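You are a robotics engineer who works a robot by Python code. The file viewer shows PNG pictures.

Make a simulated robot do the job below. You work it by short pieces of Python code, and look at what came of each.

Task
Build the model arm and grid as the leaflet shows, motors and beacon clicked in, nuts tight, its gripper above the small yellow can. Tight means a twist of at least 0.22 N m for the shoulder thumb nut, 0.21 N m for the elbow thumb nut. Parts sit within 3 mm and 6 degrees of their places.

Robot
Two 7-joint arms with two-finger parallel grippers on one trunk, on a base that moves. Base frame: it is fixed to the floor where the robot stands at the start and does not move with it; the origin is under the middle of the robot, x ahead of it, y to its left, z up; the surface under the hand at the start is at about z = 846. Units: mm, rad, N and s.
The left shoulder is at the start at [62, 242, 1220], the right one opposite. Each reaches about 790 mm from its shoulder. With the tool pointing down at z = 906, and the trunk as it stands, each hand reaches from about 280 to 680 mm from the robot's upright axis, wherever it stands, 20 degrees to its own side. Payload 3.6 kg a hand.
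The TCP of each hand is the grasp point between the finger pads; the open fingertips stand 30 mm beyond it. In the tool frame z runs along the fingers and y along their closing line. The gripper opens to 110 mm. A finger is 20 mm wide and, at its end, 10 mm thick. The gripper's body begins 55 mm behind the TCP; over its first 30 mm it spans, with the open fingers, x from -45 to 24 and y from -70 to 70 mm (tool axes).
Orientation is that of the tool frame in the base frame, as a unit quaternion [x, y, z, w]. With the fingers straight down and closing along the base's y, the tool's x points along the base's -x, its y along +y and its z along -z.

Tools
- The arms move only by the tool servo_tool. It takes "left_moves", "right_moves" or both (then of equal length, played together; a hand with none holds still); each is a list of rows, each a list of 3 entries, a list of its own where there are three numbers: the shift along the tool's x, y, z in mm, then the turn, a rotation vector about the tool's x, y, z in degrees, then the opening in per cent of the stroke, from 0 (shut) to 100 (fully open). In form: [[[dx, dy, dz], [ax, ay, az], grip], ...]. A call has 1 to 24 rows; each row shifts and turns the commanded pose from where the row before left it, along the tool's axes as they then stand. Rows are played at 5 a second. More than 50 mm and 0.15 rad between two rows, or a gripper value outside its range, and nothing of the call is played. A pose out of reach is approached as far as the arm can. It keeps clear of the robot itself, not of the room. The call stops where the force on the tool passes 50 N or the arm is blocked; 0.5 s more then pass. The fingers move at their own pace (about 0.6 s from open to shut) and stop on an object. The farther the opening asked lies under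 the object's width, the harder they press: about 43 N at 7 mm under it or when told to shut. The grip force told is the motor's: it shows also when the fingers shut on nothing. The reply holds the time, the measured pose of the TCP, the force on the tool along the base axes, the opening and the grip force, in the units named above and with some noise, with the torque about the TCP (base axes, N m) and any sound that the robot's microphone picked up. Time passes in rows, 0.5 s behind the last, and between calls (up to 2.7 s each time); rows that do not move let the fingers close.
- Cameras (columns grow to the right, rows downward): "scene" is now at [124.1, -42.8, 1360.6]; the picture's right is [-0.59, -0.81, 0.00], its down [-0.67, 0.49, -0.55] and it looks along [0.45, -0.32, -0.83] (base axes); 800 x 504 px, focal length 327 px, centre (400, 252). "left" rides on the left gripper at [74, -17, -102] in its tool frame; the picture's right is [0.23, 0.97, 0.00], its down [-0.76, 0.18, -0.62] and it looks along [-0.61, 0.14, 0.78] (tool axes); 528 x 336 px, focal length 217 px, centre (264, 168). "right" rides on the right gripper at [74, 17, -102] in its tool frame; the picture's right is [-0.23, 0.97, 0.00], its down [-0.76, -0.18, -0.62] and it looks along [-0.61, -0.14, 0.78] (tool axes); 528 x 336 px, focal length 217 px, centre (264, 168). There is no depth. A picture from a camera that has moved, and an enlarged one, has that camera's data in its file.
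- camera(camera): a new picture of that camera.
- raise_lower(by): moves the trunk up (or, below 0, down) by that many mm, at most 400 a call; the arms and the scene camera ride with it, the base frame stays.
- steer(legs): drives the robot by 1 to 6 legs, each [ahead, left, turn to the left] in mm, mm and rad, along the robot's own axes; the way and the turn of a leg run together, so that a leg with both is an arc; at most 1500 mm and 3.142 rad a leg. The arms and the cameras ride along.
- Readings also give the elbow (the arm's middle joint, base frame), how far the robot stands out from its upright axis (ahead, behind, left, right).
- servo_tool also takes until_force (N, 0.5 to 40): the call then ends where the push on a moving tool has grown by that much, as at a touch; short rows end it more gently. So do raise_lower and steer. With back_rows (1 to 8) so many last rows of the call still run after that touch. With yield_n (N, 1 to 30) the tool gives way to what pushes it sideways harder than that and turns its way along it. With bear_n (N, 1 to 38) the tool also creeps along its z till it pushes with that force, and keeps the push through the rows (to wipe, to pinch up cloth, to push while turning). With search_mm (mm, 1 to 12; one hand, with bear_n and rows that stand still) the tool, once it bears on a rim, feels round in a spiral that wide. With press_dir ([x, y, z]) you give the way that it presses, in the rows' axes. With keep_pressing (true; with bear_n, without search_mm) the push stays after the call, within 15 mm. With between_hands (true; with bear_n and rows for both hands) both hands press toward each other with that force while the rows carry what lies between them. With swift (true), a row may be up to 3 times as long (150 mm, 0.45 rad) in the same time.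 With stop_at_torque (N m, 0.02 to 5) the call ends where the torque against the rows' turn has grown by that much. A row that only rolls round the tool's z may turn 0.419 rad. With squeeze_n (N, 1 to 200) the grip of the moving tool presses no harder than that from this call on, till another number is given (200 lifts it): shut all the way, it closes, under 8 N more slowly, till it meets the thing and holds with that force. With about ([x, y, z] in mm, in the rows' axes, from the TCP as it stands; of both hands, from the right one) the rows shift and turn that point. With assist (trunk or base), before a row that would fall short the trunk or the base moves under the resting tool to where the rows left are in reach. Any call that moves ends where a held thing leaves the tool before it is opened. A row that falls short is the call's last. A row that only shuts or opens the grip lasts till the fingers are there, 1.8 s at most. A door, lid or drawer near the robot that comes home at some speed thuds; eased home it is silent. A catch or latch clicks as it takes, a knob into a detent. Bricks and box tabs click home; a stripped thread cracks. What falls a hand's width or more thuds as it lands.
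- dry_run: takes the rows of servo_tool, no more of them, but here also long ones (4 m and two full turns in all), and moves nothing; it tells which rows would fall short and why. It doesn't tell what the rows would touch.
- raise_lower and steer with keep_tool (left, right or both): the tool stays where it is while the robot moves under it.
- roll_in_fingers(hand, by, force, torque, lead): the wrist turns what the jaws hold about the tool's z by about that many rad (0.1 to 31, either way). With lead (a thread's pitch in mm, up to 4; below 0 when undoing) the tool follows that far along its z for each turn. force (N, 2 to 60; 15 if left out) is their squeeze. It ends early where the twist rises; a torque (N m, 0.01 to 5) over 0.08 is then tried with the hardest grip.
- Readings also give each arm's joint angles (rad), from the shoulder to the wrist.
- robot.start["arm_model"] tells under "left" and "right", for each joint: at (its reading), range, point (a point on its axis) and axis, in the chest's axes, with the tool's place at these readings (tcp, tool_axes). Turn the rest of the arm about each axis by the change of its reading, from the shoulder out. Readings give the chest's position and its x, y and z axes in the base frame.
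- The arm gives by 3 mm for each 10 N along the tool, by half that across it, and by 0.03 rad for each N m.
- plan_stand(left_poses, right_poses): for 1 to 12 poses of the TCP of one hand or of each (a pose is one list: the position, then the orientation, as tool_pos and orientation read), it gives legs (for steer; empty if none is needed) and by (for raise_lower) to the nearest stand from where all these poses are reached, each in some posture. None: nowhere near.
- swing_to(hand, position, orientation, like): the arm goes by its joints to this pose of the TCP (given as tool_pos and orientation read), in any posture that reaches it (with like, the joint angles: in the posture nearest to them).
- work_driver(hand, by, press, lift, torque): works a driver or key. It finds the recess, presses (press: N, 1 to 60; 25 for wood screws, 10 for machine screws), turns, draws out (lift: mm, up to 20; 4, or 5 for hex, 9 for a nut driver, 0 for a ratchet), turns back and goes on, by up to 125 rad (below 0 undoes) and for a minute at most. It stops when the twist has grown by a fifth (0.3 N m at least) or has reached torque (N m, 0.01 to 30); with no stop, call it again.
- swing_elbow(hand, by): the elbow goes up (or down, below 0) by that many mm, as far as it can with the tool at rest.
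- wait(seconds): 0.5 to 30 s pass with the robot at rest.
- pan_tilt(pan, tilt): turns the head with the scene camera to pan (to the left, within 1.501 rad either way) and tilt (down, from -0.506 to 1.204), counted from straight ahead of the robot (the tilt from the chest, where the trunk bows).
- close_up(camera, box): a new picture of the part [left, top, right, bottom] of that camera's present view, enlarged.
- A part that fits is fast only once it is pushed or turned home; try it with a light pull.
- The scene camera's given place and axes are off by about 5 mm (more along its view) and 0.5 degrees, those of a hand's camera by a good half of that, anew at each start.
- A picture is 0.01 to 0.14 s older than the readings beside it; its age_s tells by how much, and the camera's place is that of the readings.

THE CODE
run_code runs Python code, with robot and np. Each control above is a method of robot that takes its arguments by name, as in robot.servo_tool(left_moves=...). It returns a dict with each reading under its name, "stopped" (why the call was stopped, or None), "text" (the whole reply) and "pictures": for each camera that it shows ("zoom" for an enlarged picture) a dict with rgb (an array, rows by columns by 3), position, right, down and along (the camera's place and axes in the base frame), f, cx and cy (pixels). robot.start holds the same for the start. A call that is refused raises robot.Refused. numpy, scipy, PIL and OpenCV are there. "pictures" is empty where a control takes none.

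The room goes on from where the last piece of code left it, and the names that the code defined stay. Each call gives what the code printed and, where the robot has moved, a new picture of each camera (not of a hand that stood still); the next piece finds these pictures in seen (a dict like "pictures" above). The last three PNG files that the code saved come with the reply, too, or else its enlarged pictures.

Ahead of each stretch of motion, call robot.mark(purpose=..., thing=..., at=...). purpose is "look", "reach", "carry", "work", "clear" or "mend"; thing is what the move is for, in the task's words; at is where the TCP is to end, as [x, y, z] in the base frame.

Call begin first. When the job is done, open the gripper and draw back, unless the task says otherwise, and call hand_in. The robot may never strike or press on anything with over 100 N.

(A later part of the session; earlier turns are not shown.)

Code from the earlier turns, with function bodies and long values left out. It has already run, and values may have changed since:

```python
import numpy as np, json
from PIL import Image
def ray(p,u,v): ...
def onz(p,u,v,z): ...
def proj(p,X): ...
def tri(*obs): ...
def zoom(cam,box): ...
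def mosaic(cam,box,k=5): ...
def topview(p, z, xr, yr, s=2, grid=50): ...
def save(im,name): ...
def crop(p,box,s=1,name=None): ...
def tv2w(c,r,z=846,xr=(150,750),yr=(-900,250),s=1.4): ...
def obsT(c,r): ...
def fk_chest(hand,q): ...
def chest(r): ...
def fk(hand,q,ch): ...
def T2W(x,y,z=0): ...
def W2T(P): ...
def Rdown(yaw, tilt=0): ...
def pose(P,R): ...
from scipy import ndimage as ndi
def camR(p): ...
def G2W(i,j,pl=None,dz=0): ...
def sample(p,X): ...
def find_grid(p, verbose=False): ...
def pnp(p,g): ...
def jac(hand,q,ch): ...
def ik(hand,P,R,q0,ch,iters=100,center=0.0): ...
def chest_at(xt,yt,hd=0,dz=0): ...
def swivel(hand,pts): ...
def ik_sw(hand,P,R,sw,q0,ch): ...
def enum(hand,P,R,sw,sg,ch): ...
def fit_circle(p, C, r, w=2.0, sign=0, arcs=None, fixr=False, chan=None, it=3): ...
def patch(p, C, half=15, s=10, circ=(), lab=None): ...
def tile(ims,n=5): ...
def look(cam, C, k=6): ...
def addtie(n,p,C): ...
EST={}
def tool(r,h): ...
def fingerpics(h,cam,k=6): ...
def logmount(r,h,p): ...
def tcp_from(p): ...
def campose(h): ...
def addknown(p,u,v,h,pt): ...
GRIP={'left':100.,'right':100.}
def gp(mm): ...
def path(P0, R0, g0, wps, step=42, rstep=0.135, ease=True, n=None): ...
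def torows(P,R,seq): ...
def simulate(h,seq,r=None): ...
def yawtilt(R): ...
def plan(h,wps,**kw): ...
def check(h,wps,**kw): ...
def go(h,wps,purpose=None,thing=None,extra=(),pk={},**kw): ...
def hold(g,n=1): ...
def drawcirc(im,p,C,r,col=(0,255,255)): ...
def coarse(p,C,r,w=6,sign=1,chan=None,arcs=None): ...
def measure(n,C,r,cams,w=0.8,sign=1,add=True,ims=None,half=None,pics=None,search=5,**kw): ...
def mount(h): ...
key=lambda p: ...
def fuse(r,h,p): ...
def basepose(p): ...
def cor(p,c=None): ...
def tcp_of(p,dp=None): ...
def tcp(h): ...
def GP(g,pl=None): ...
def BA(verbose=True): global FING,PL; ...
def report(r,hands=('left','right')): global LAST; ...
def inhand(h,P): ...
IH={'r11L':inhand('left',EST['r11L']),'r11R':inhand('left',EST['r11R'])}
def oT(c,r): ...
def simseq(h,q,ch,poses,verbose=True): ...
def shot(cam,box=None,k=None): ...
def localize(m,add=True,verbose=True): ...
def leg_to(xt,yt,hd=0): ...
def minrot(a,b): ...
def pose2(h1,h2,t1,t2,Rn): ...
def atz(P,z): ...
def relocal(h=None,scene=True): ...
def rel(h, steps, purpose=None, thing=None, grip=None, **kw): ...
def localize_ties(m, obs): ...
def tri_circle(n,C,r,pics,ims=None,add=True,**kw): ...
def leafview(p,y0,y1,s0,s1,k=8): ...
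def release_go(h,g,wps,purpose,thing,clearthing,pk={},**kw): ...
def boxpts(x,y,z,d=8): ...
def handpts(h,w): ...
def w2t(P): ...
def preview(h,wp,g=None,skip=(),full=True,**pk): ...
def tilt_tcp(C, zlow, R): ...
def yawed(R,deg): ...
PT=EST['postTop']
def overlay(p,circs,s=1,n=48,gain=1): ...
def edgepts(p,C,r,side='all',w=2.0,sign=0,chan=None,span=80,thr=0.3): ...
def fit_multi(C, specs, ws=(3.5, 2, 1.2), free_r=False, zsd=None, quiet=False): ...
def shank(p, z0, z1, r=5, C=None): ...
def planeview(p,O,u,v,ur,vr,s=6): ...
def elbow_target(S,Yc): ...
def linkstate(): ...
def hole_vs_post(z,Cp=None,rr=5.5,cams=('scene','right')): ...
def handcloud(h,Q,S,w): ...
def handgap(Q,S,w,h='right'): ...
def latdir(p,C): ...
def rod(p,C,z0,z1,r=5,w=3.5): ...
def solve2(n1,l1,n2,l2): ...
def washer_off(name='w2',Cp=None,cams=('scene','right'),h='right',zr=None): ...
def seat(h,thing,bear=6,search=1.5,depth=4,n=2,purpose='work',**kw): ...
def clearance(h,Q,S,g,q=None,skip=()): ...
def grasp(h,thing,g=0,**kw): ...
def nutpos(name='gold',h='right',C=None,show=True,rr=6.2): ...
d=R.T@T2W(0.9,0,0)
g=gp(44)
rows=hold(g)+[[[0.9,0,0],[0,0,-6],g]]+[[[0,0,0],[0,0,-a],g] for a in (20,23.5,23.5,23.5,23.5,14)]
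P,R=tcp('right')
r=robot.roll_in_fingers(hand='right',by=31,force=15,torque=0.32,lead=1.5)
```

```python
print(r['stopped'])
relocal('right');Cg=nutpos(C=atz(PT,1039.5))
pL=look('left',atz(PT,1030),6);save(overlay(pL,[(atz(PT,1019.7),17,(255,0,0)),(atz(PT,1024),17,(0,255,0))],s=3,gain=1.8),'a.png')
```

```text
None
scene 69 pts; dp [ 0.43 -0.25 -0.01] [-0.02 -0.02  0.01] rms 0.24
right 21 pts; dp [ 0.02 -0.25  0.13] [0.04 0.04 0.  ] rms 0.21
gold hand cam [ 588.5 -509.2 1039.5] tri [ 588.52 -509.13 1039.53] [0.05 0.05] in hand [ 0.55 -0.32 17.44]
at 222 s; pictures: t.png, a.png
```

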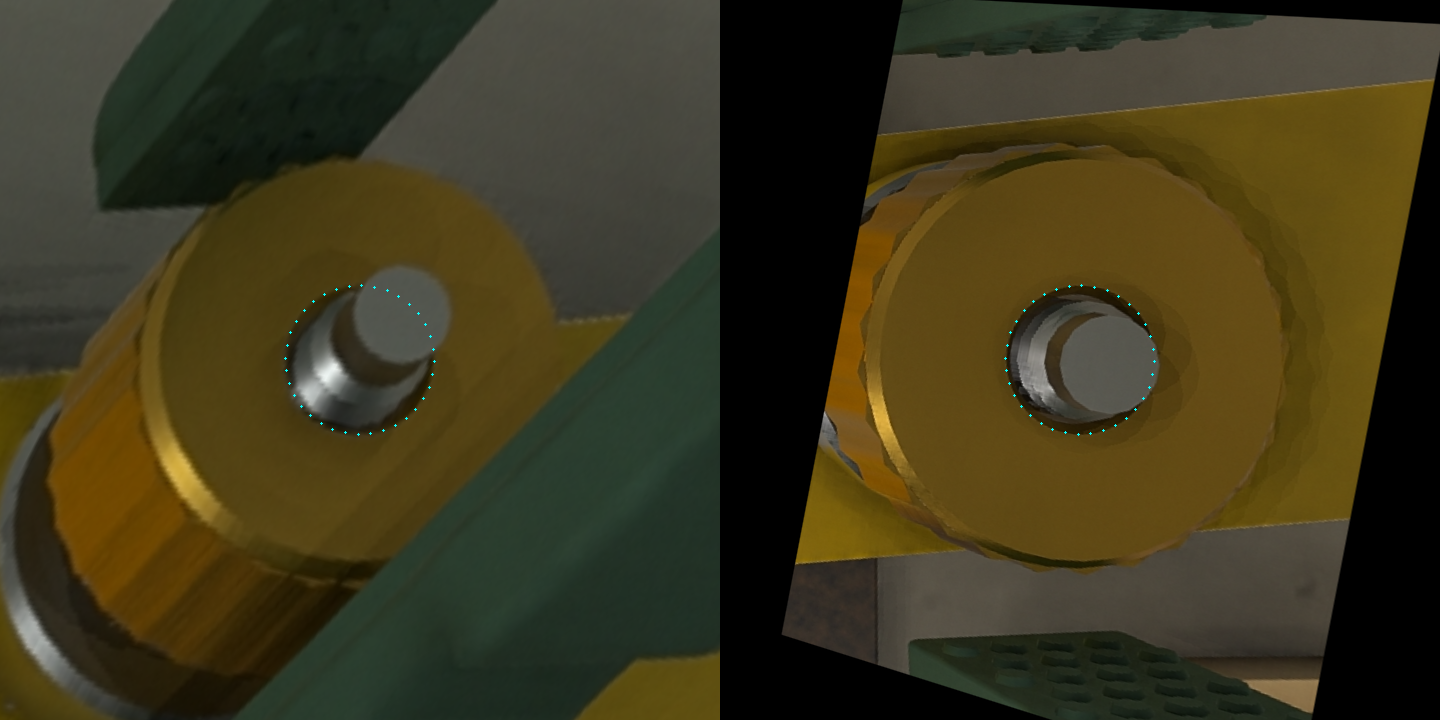

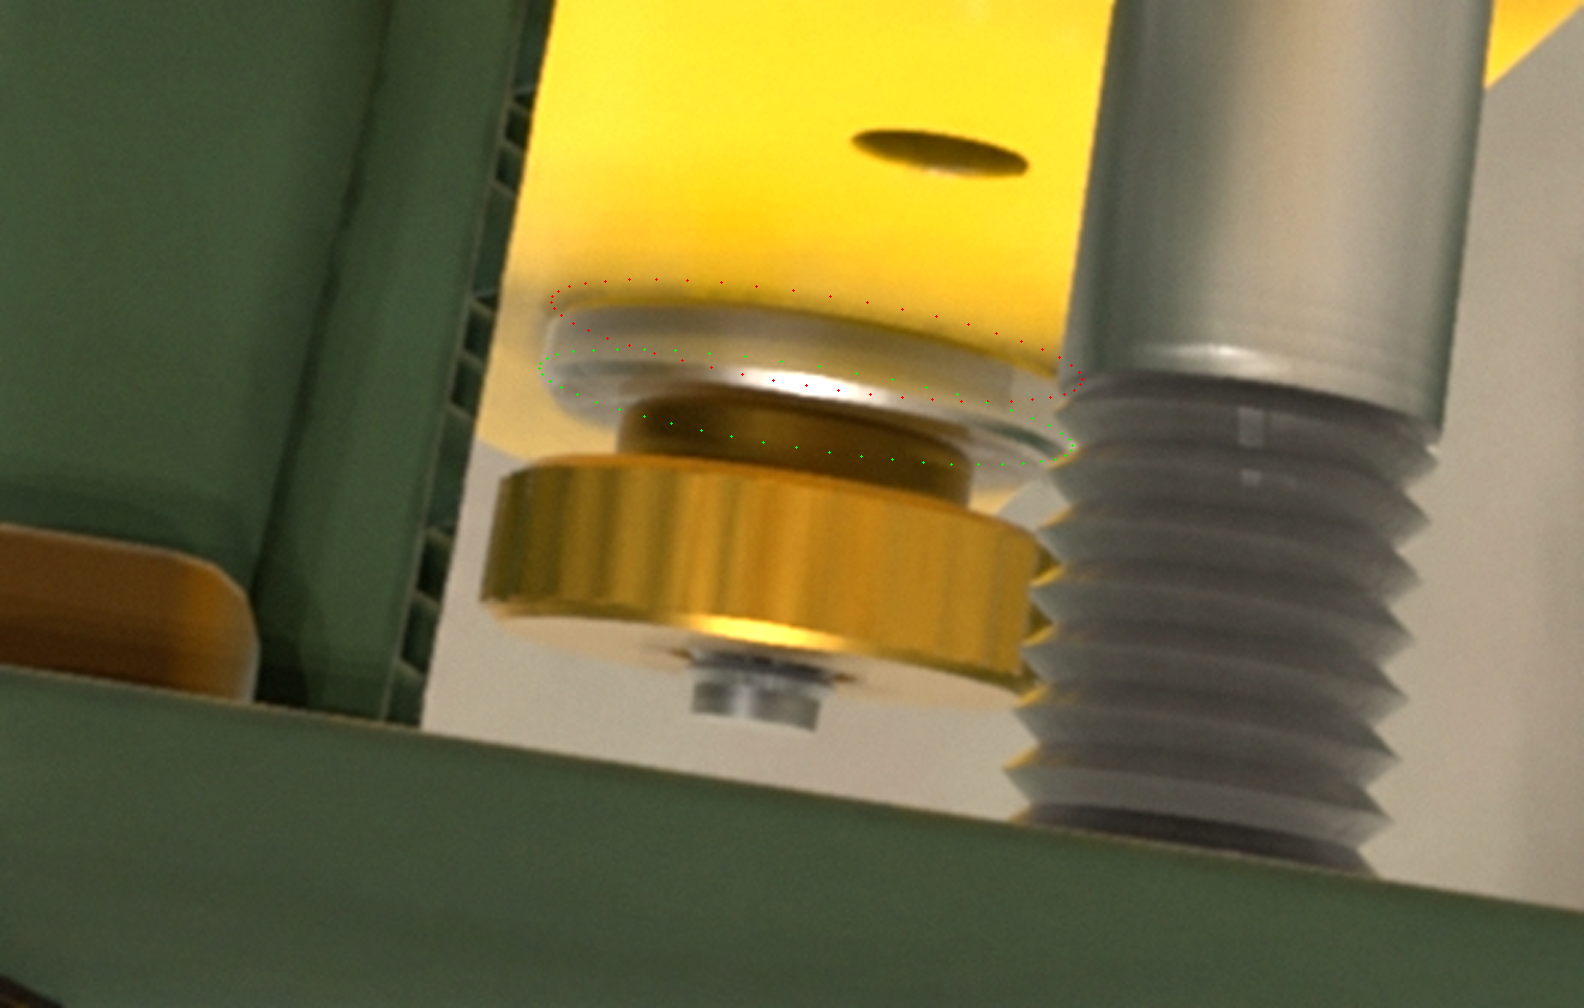

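```python
P,R=tcp('right')
robot.mark(purpose='work',thing='gold thumb nut',at=[float(v) for v in P-[0,0,1.5]])
r=robot.roll_in_fingers(hand='right',by=14,force=15,torque=0.32,lead=1.5)
report(r);GRIP['right']=gp(r['right_gripper_width'])
relocal('right');Cg=nutpos(C=atz(PT,1038.2))
```

```text
left_mean force : [0.8, -0.56, -0.83]
   right_mean force : [-0.18, -0.11, -0.08]
   fingers rolled : 13.998
   strokes : 6
left T [ 577.1  -384.64 1028.92] read-fk [ 2.04 -0.63 -1.  ] ytr (-84.84, 38.3, 0.0) F [0.5, -0.2, -0.5] M [0.16, -0.11, 0.01] w 38.2 43.5
   q [ 1.4  -0.07 -1.34  1.37 -2.19  1.28  2.67] elbow [ 484.    8. 1137.] sw 112
right T [ 588.97 -508.88 1057.24] read-fk [ 0.13 -0.53 -0.51] ytr (10.24, -0.61, -0.18) F [0.2, -0.2, 0.3] M [0.01, 0.03, 0.02] w 52.4 0.1
   q [ 1.75  1.05 -1.56  1.81  2.28 -2.    1.24] elbow [ 361. -684. 1230.] sw 91
t 286.6 out [523.0, 313.0, 298.0, 565.0] chest z 1221.5
scene 70 pts; dp [ 0.4  -0.4   0.09] [-0.03 -0.02  0.01] rms 0.23
right 21 pts; dp [ 0.25 -0.07  0.53] [-0.01 -0.07  0.05] rms 0.23
gold hand cam [ 589.3  -509.11 1038.2 ] tri [ 588.53 -509.08 1039.46] [0. 0.] in hand [ 0.59 -0.08 17.34]
at 287 s; pictures: scene, right, t.png
```

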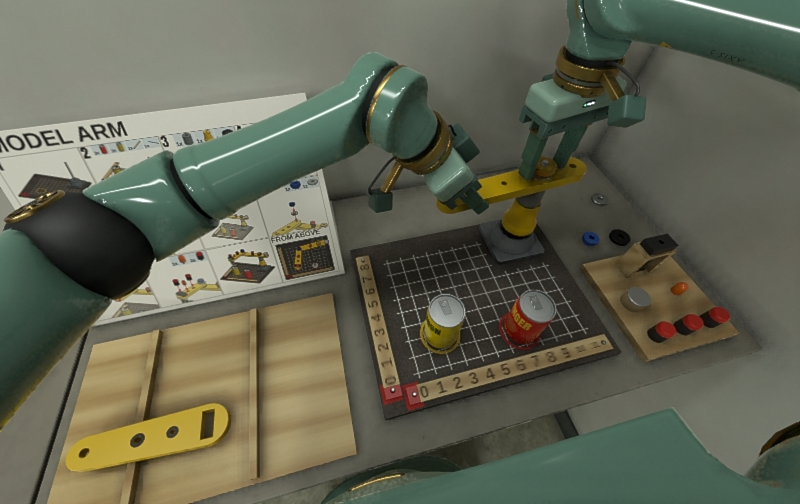

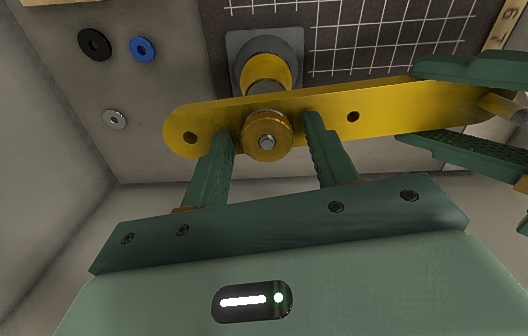

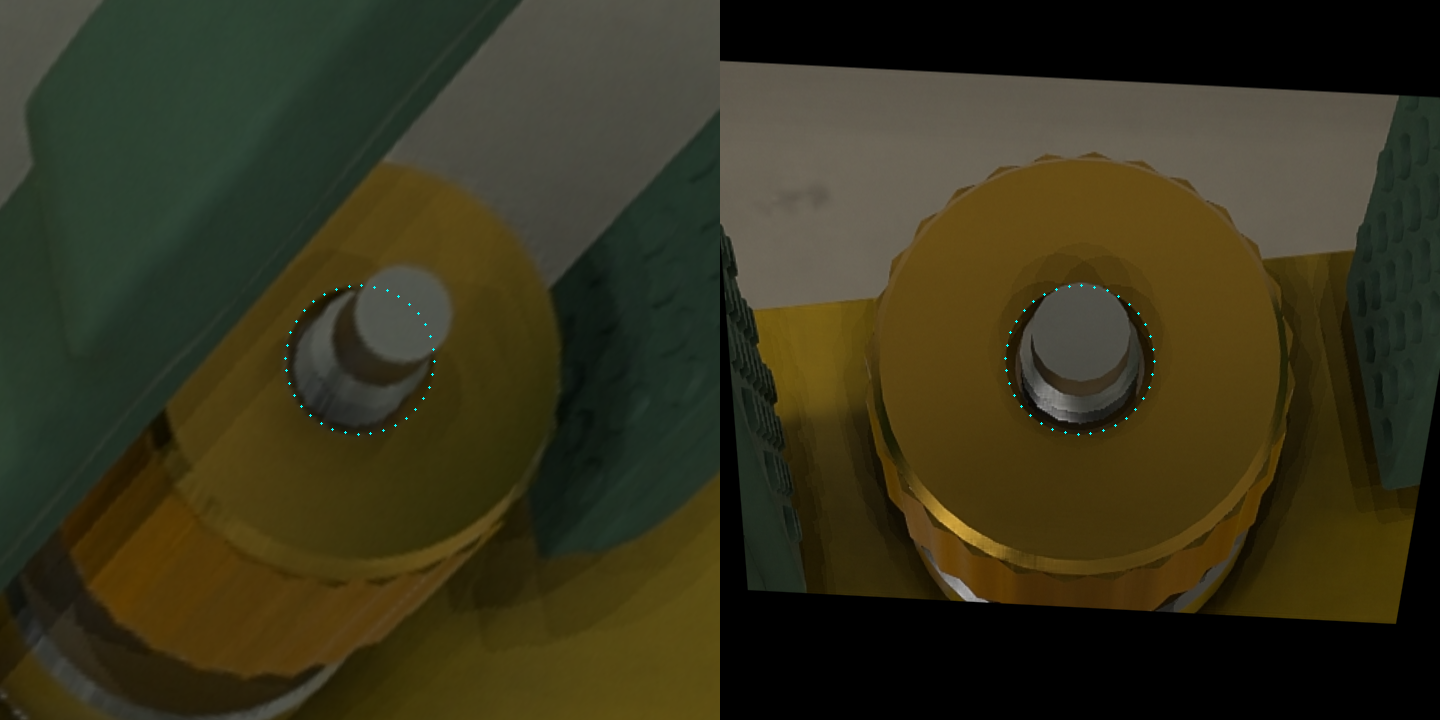

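```python
P,R=tcp('right')
robot.mark(purpose='work',thing='gold thumb nut',at=[float(v) for v in P])
r=robot.servo_tool(right_moves=[[[0.5,0,0],[0,0,0],gp(42)]]+hold(0,2),squeeze_n=25);GRIP['right']=0;report(r,('right',))
r=robot.servo_tool(right_moves=[[[0,0,0],[0,0,0.8],0] for _ in range(20)],stop_at_torque=0.26);report(r)
```

```text
right_mean force : [-2.93, 0.47, 0.12]
right T [ 588.76 -508.9  1056.62] read-fk [ 1.    1.15 -1.82] ytr (10.16, -0.89, -0.19) F [-2.8, 1.2, -0.2] M [-0.01, -0.01, -0.03] w 34.2 24.9
   q [ 1.75  1.05 -1.56  1.81  2.29 -2.01  1.24] elbow [ 361. -684. 1230.] sw 91
t 288.0 out [523.0, 313.0, 298.0, 565.0] chest z 1221.5
STOPPED: stopped in row 11 (right hand): the torque grew by the amount asked; the commanded pose is now the measured one
   stopped in row 11 (right hand) : the torque grew by the amount asked; the commanded pose is now the measured one
left T [ 576.77 -384.78 1029.07] read-fk [ 2.52 -0.38 -1.29] ytr (-84.84, 38.32, -0.02) F [-0.2, -0.1, -0.9] M [0.36, -0.06, 0.05] w 38.2 42.8
   q [ 1.4  -0.07 -1.34  1.37 -2.19  1.28  2.67] elbow [ 484.    8. 1137.] sw 112
right T [ 588.72 -509.08 1056.62] read-fk [ 1.    1.23 -1.71] ytr (2.86, -0.62, -0.07) F [-0.1, -0.3, 0.0] M [-0.14, -0.02, -0.08] w 33.5 22.6
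   q [ 1.77  1.06 -1.58  1.81  2.29 -1.99  1.36] elbow [ 358. -684. 1232.] sw 91
t 290.6 out [522.0, 313.0, 298.0, 566.0] chest z 1221.5
at 291 s; pictures: scene, right
```

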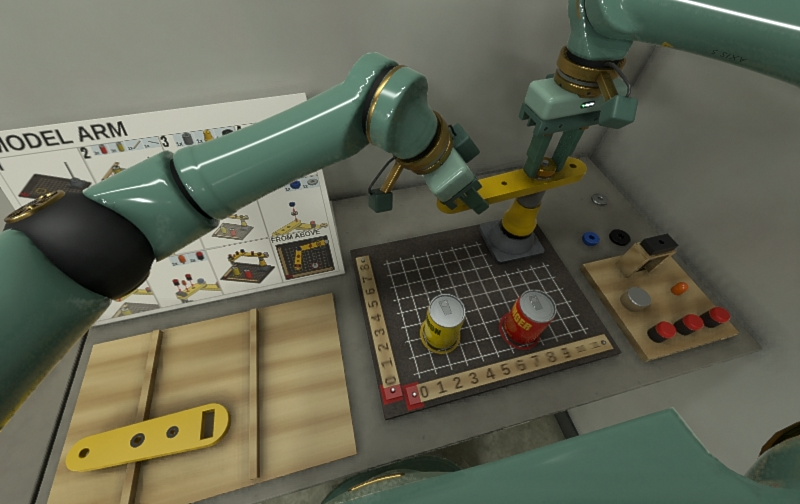

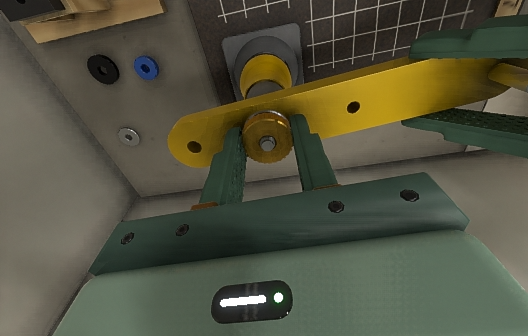

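```python
old=np.array(Image.open('t.png'))[:,720:]
def knurl_img(im,s=12,r0=17.3,r1=18.0,arcs=((-50,50),)):
    c=im.shape[0]/2-0.5;out=[]
    th=np.concatenate([np.radians(np.arange(a,b,0.25)) for a,b in arcs]);rs=np.arange(r0,r1,0.1)
    u=c-np.outer(np.sin(th),rs)*s;v=c-np.outer(np.cos(th),rs)*s
    g=(im[...,0].astype(float)-im[...,2]);x=ndi.map_coordinates(g,[v,u],order=1).mean(1);x-=ndi.uniform_filter1d(x,46,mode='nearest')
    for N in (28,30,32,34,36):
        z=(x*np.exp(1j*N*th)).mean();out.append((N,round(abs(z),1),round(np.degrees(np.angle(z))/N,2)))
    return out
print(knurl_img(old))
Cg=nutpos(C=atz(PT,1039.5));new=np.array(Image.open('t.png'))[:,720:];print(knurl_img(new))
save(tile([old,new]),'a.png')
```

```text
[(28, np.float64(1.6), np.float64(-3.77)), (30, np.float64(0.1), np.float64(2.91)), (32, np.float64(0.8), np.float64(2.45)), (34, np.float64(0.1), np.float64(-2.08)), (36, np.float64(0.4), np.float64(-2.68))]
gold hand cam [ 588.73 -509.17 1039.5 ] tri [ 588.92 -509.19 1039.21] [0.02 0.02] in hand [-0.39 -0.1  17.41]
[(28, np.float64(1.8), np.float64(-3.5)), (30, np.float64(0.2), np.float64(-0.31)), (32, np.float64(0.8), np.float64(2.52)), (34, np.float64(0.2), np.float64(-5.14)), (36, np.float64(0.5), np.float64(-2.93))]
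at 291 s; pictures: t.png, a.png
```

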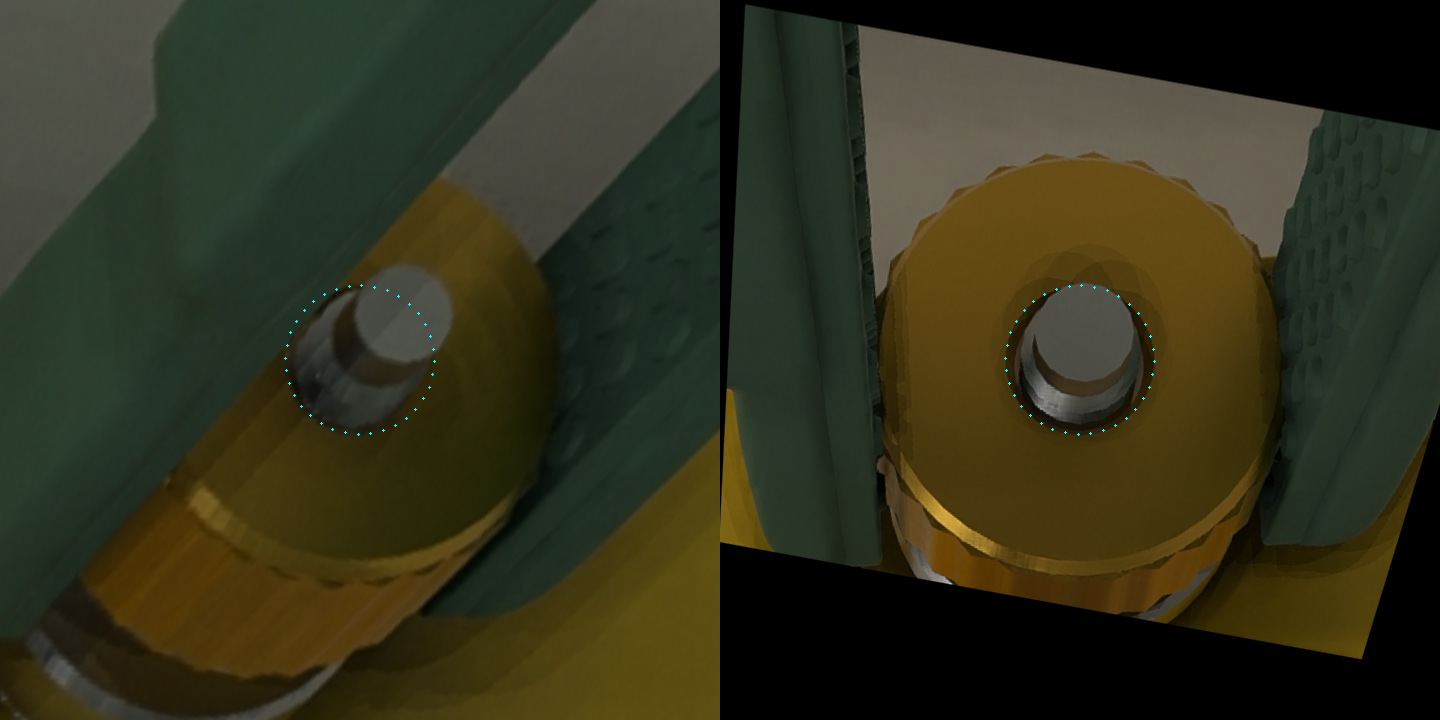

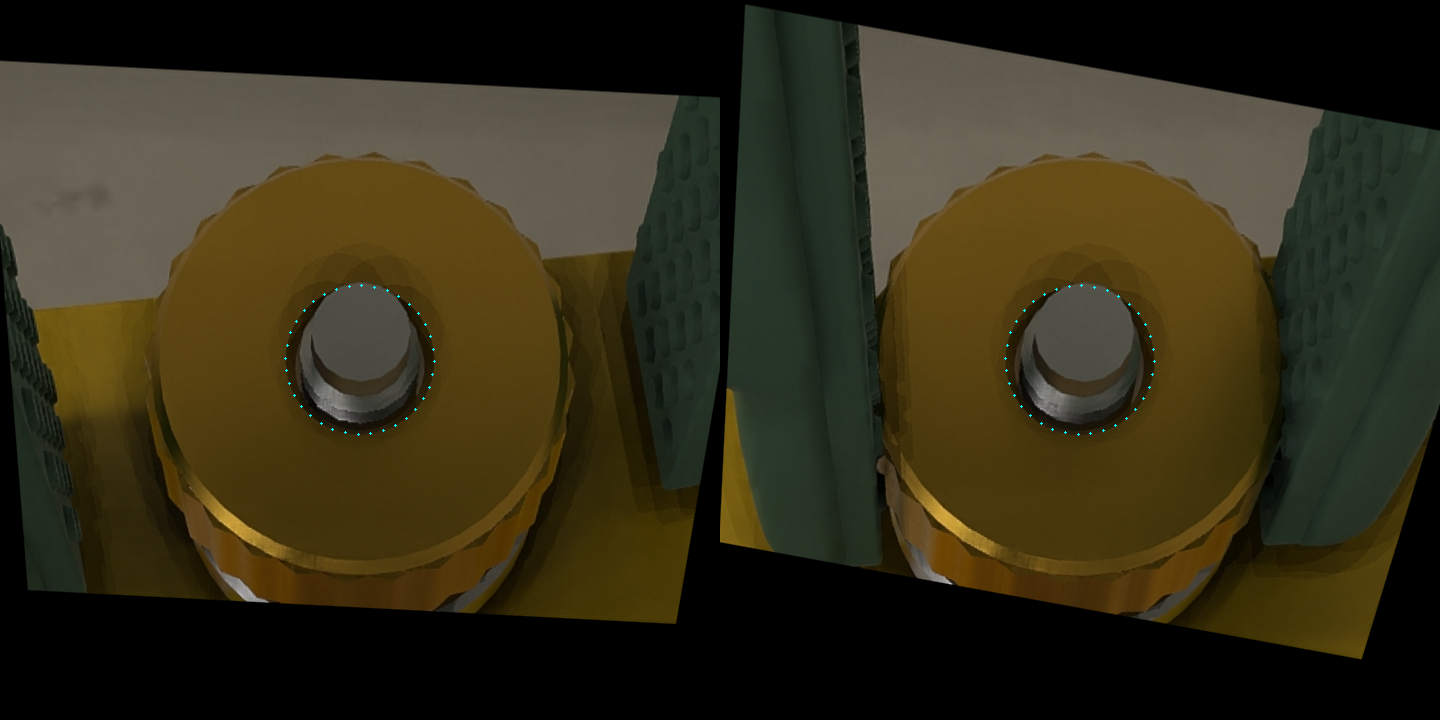

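```python
def twist_to(h,thing,target=0.30,first=1.2,maxdeg=40,nmax=12):
    P,R=tcp(h);robot.mark(purpose='work',thing=thing,at=[float(v) for v in P]);tot=0;a=first;last=None
    for i in range(nmax):
        n=max(1,int(np.ceil(a/1.5)))
        r=robot.servo_tool(**{h+'_moves':[[[0,0,0],[0,0,a/n],GRIP[h]] for _ in range(n)]},stop_at_torque=0.45);tot+=a
        M=r[h+'_wrist_torque'][2];print(i,round(tot,2),'M',r[h+'_wrist_torque'],'F',r[h+'_force'],'w',r[h+'_gripper_width'],r[h+'_grip_force'],r['stopped'],[ (k,v) for k,v in r.items() if 'sound' in k or 'hear' in k])
        if M>=target or r['stopped'] or tot>maxdeg: break
        k=0.15 if last is None else max((M-last)/a,0.02);last=M
        a=float(np.clip((target+0.02-M)/k,0.3,4))
    report(r);return r
r=twist_to('right','gold thumb nut')
Cg=nutpos(C=atz(PT,1039.5));new=np.array(Image.open('t.png'))[:,720:];print(knurl_img(new))
```

```text
0 1.2 M [0.0, 0.01, 0.32] F [-1.5, 1.1, 0.7] w 33.5 23.0 None []
left T [ 577.13 -384.7  1029.34] read-fk [ 1.8  -0.55 -1.83] ytr (-84.82, 38.35, -0.0) F [0.4, -1.0, -1.4] M [0.29, -0.11, 0.02] w 38.2 43.1
   q [ 1.4  -0.07 -1.33  1.37 -2.19  1.28  2.67] elbow [ 484.    8. 1137.] sw 112
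right T [ 588.82 -508.95 1056.42] read-fk [ 0.87  0.99 -1.48] ytr (2.44, -0.74, -0.01) F [-1.5, 1.1, 0.7] M [0.0, 0.01, 0.32] w 33.5 23.0
   q [ 1.77  1.06 -1.58  1.81  2.29 -1.99  1.37] elbow [ 358. -684. 1232.] sw 90
t 291.2 out [523.0, 313.0, 298.0, 565.0] chest z 1221.5
gold hand cam [ 588.62 -509.01 1039.5 ] tri [ 588.81 -509.02 1039.24] [0.03 0.03] in hand [-0.2  -0.07 17.17]
[(28, np.float64(1.3), np.float64(-3.53)), (30, np.float64(0.3), np.float64(0.44)), (32, np.float64(0.7), np.float64(2.41)), (34, np.float64(0.2), np.float64(-4.54)), (36, np.float64(0.5), np.float64(-2.97))]
at 291 s; pictures: scene, t.png
```

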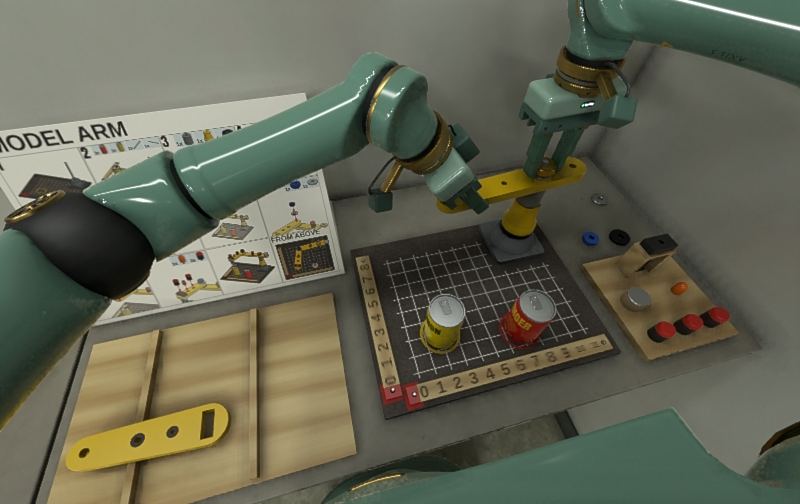

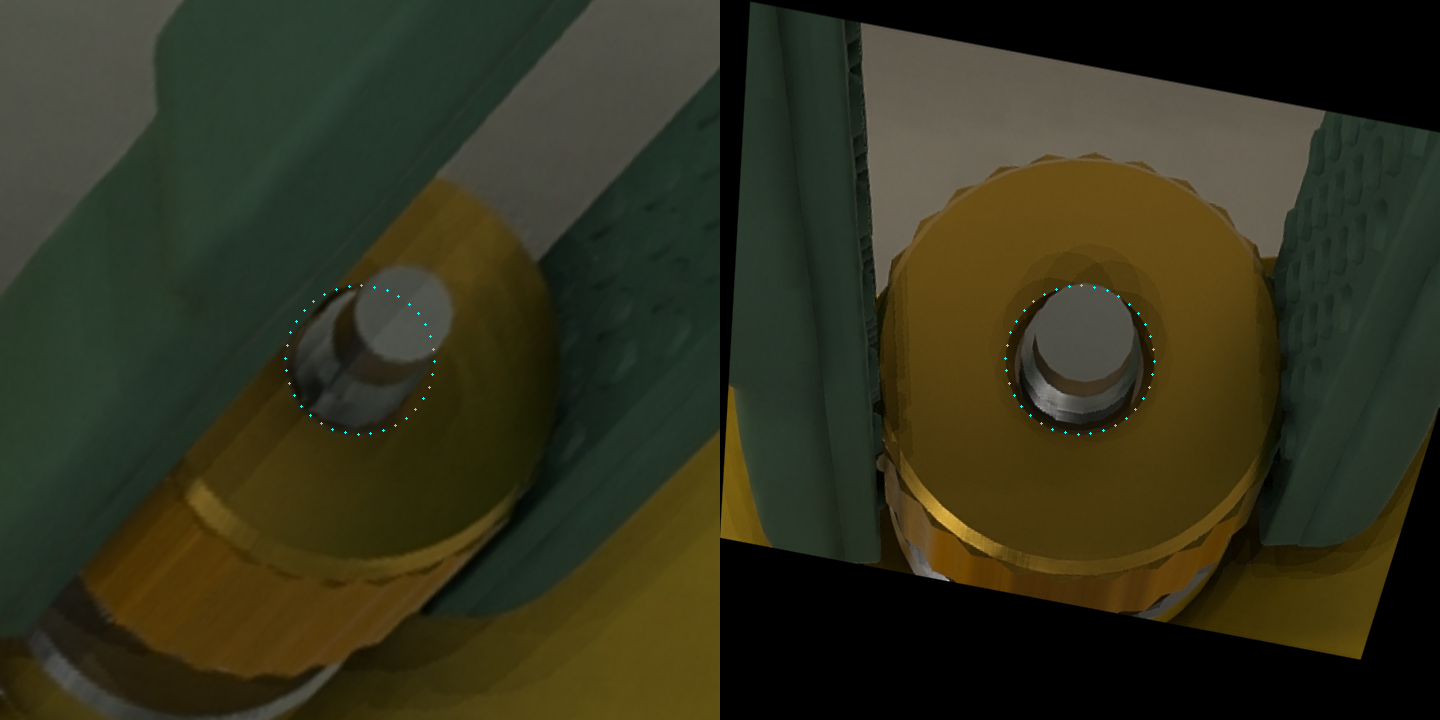

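```python
relocal()
pT=look('scene',T2W(385,-690,875),5);save(overlay(pT,[],s=2,gain=1.5),'a.png')
pG=look('scene',T2W(470,-700,900),6);save(overlay(pG,[],s=2,gain=1.5),'b.png')
m=shot('scene',[90,190,350,330],6);save(m,'c.png');print(m['rgb'].shape)
```

```text
scene 69 pts; dp [ 0.48 -0.26 -0.04] [-0.02 -0.02  0.01] rms 0.23
(840, 1560, 3)
at 291 s; pictures: a.png, b.png, c.png
```

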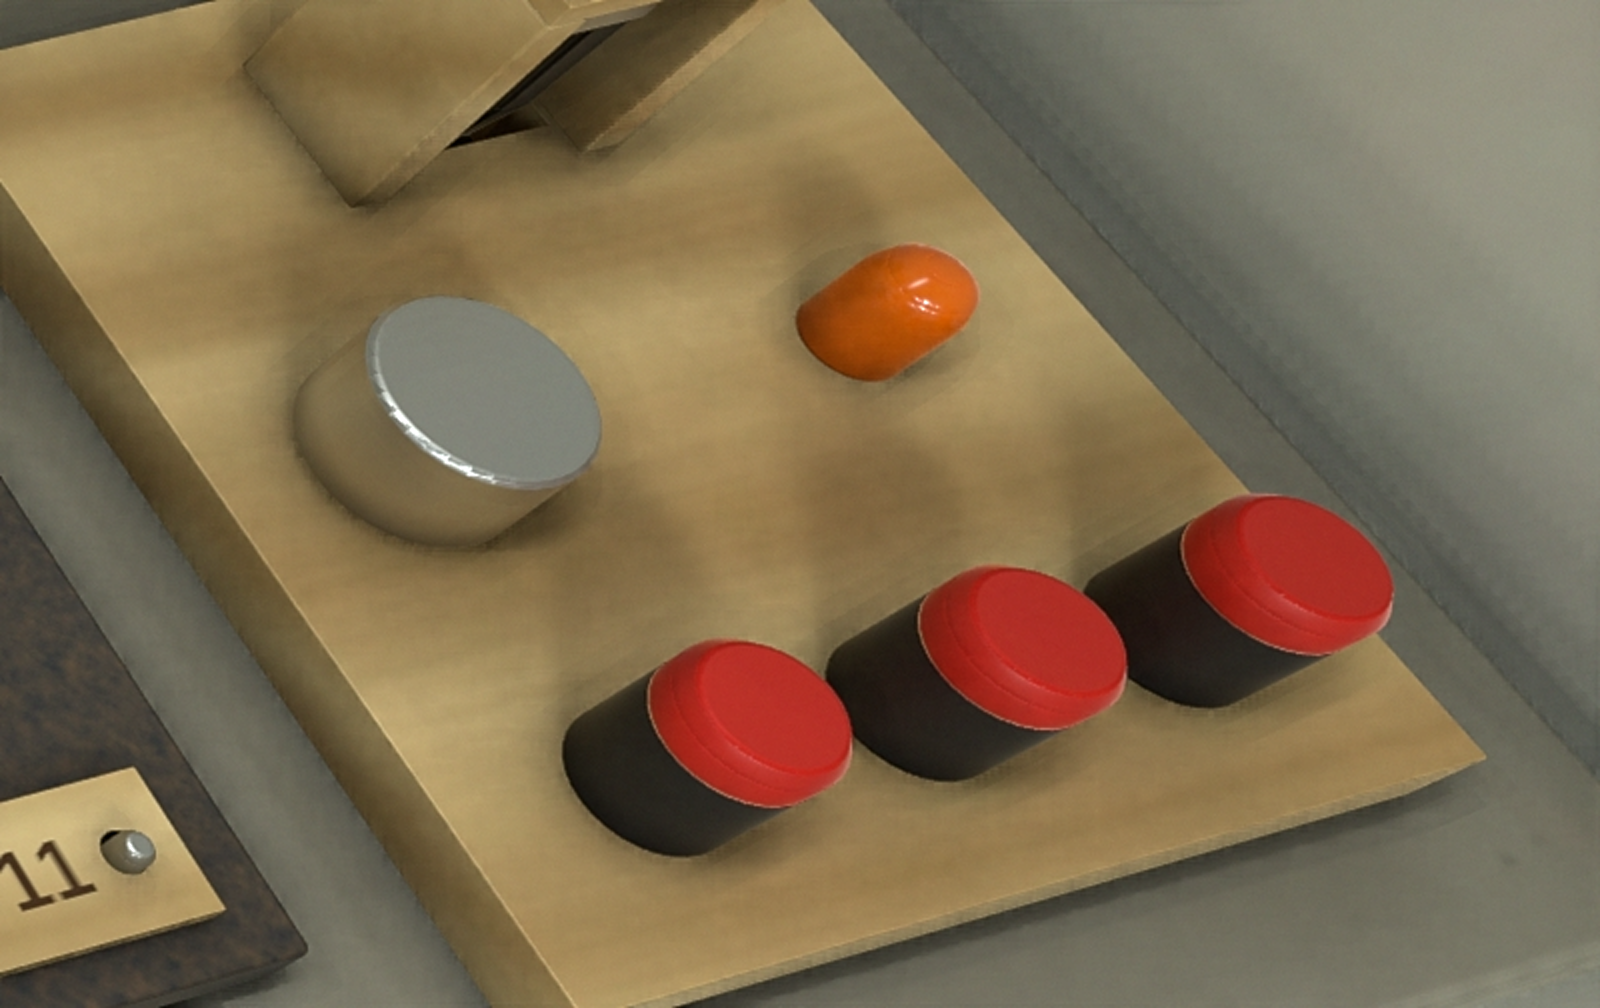

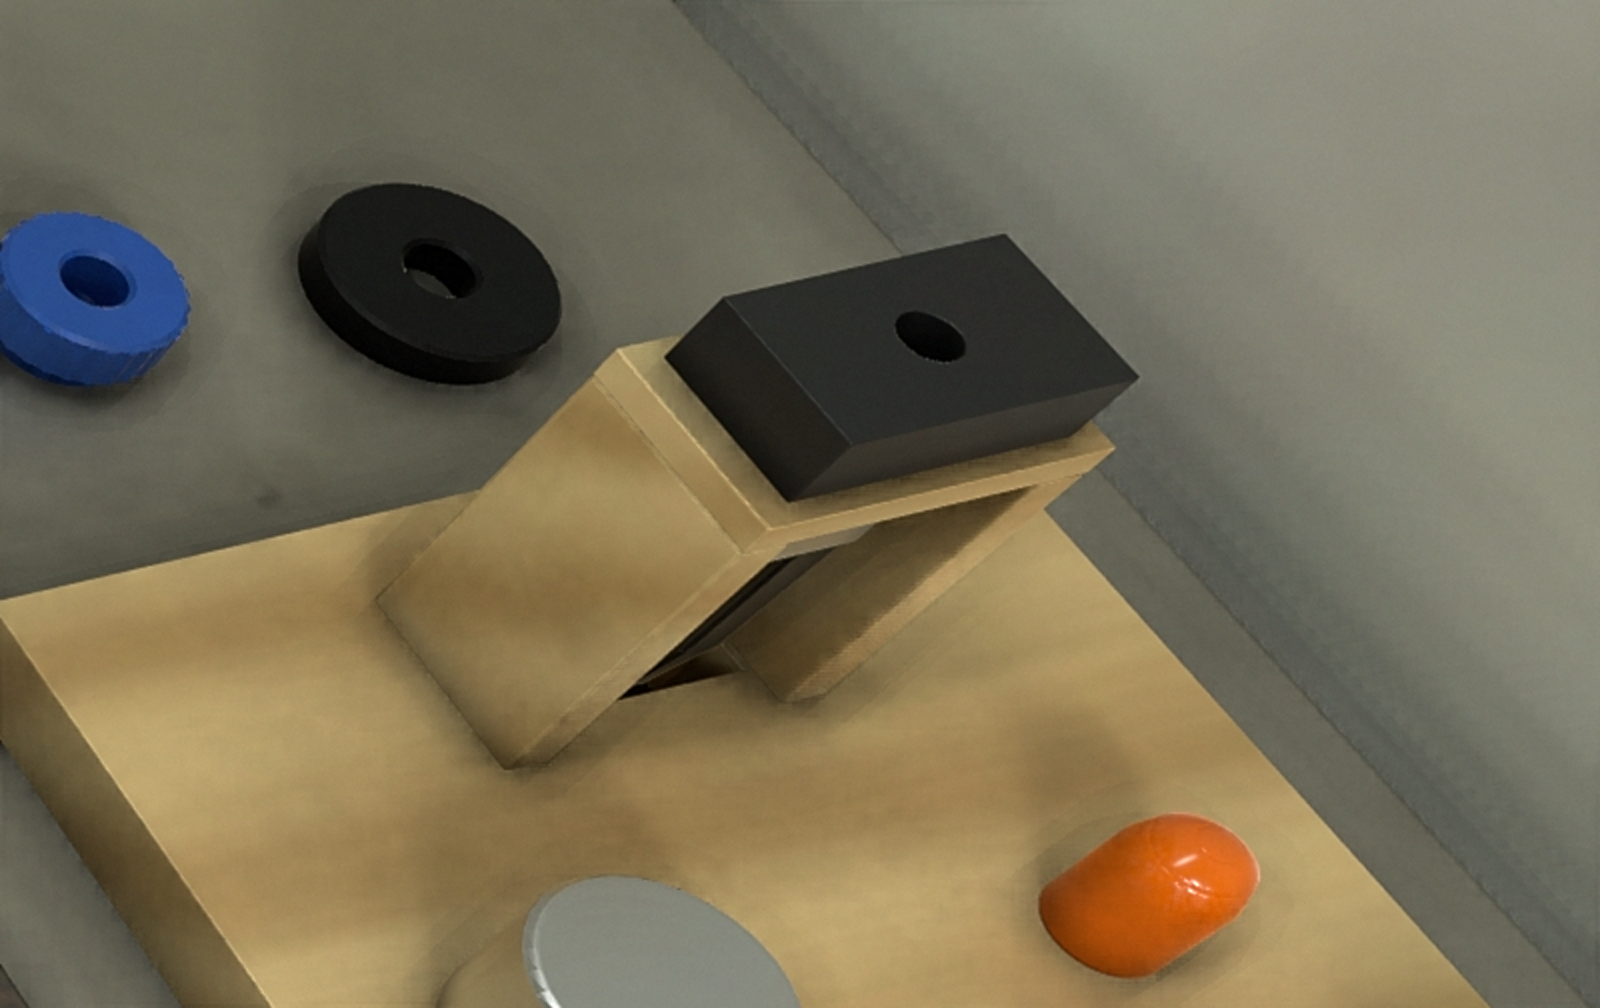

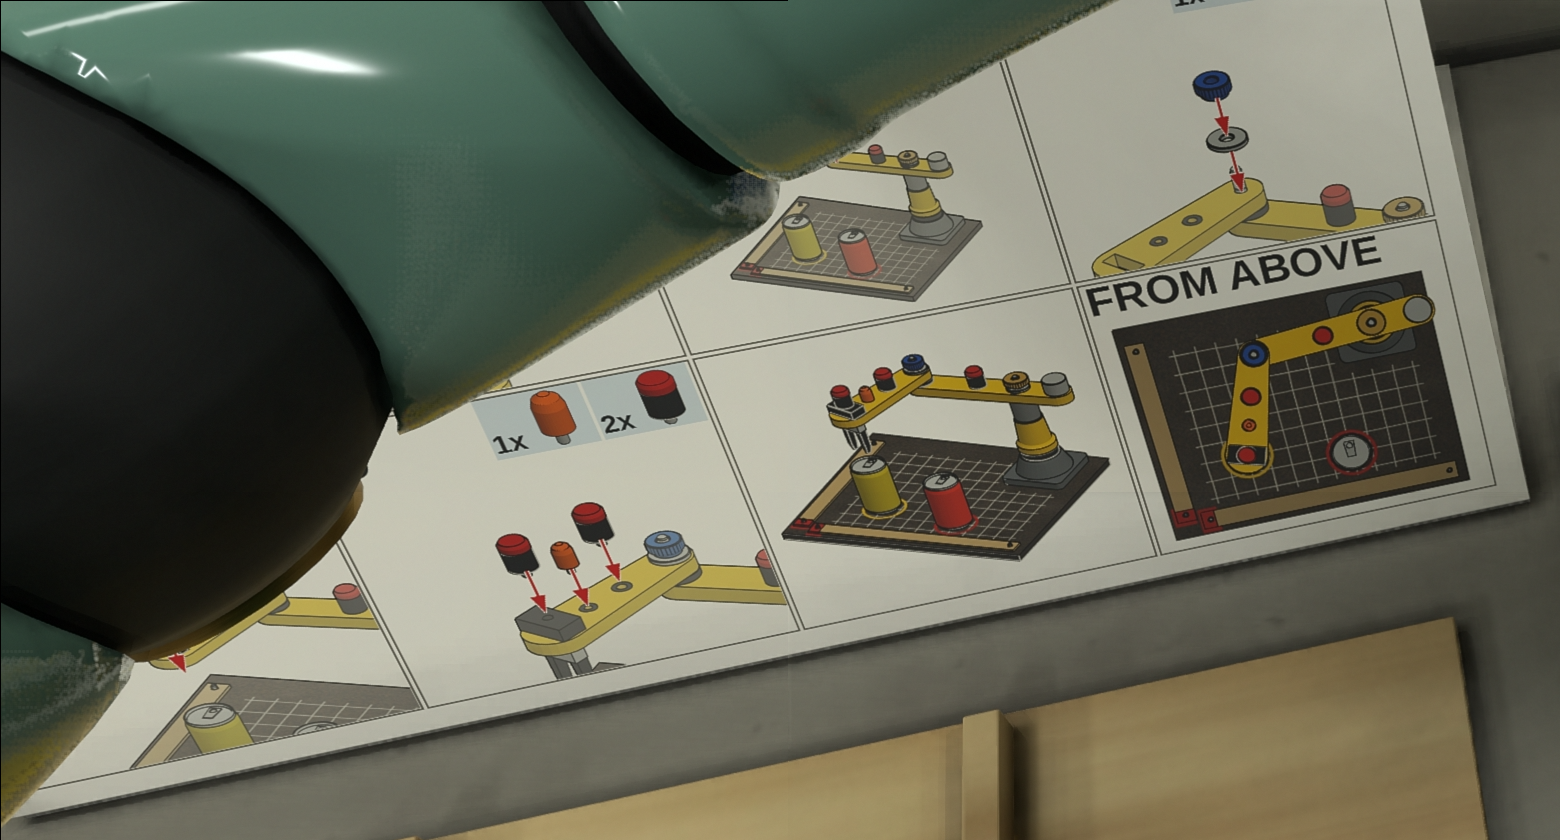

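```python
f2=lambda p,u,v,z:W2T(onz(p,u/2,v/2,z))
# tray: left side face, bottom and top edges
print('bottom edge',f2(pT,490,1005,839.5),f2(pT,5,300,839.5))
for z in (853,855,857,859,861): print(z,'top edge',f2(pT,577,1005,z),f2(pT,2,185,z),'corner',f2(pT,1484,758,z))
Pl,Rl=tcp('left');CM=Pl+Rl@IH['upM'];print(W2T(CM))
for yaw in (0,30,60,75,90,105,120):
    print(yaw,[(t,round(handgap(tilt_tcp(CM,1023,Rdown(yaw,t)),Rdown(yaw,t),40))) for t in (0,10,20)])
```

```text
bottom edge [ 331.52 -616.12  839.5 ] [ 463.16 -614.22  839.5 ]
853 top edge [ 326.53 -618.49  853.  ] [ 479.14 -616.58  853.  ] corner [ 325.56 -787.92  853.  ]
855 top edge [ 326.28 -616.85  855.  ] [ 478.29 -614.95  855.  ] corner [ 325.32 -785.61  855.  ]
857 top edge [ 326.03 -615.21  857.  ] [ 477.44 -613.32  857.  ] corner [ 325.08 -783.3   857.  ]
859 top edge [ 325.79 -613.57  859.  ] [ 476.58 -611.69  859.  ] corner [ 324.84 -780.99  859.  ]
861 top edge [ 325.54 -611.94  861.  ] [ 475.73 -610.06  861.  ] corner [ 324.59 -778.68  861.  ]
[ 583.35 -447.58 1020.31]
0 [(0, 3), (10, 1), (20, 1)]
30 [(0, 2), (10, 2), (20, 5)]
60 [(0, 3), (10, 5), (20, 16)]
75 [(0, 9), (10, 11), (20, 18)]
90 [(0, 23), (10, 20), (20, 23)]
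105 [(0, 17), (10, 19), (20, 21)]
120 [(0, 6), (10, 7), (20, 17)]
at 291 s; pictures: none, as the robot has not moved
```

```python
ZT=855.5
def near_arc(p,C,half=80):
    d=(p['position']-C);a=np.degrees(np.arctan2(d[1],d[0]));return [(a-half,a+half)]
def cylfit(p,C,r,sign=1,w=2.5):
    f=fit_circle(p,C,r,w,sign=sign,arcs=near_arc(p,C,85));f=fit_circle(p,f[0],f[1],0.8,sign=sign,arcs=near_arc(p,C,85));return f
def top_on_axis(p,C,u,v):
    best=min((np.linalg.norm((onz(p,u,v,z)-C)[:2]),z) for z in np.arange(C[2],C[2]+90,0.1));return best
circ=[]
for n,(u,v),rr,(ut,vt) in (('m1',(660,770),13,(772,707)),('m2',(925,697),13,(1047,632)),('m3',(1187,625),13,(1311,557)),('cw',(410,447),19,(488,391)),('beacon',(855,330),8,(935,283))):
    C=onz(pT,u/2,v/2,ZT);f=cylfit(pT,C,rr,sign=1);print(n,W2T(f[0]),round(f[1],2),round(f[2],2),'top',np.round(top_on_axis(pT,f[0],ut/2,vt/2),1))
    EST[n+'_base']=f[0];circ+=[(f[0],f[1]),(atz(f[0],top_on_axis(pT,f[0],ut/2,vt/2)[1]),f[1],(0,255,0))]
save(overlay(pT,circ,s=2,gain=1.5),'a.png')
```

```text
m1 [ 354.33 -651.22  855.5 ] 12.41 0.05 top [  0.2 885.6]
m2 [ 354.65 -701.3   855.5 ] 12.4 0.05 top [  0.1 885.5]
m3 [ 356.09 -757.21  855.5 ] 13.13 0.26 top [  0.3 880.3]
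cw [ 414.28 -651.85  855.5 ] 18.65 0.09 top [  0.1 877.6]
beacon [ 414.82 -740.25  855.5 ] 8.36 0.04 top [  0.5 875.9]
at 291 s; pictures: a.png
```

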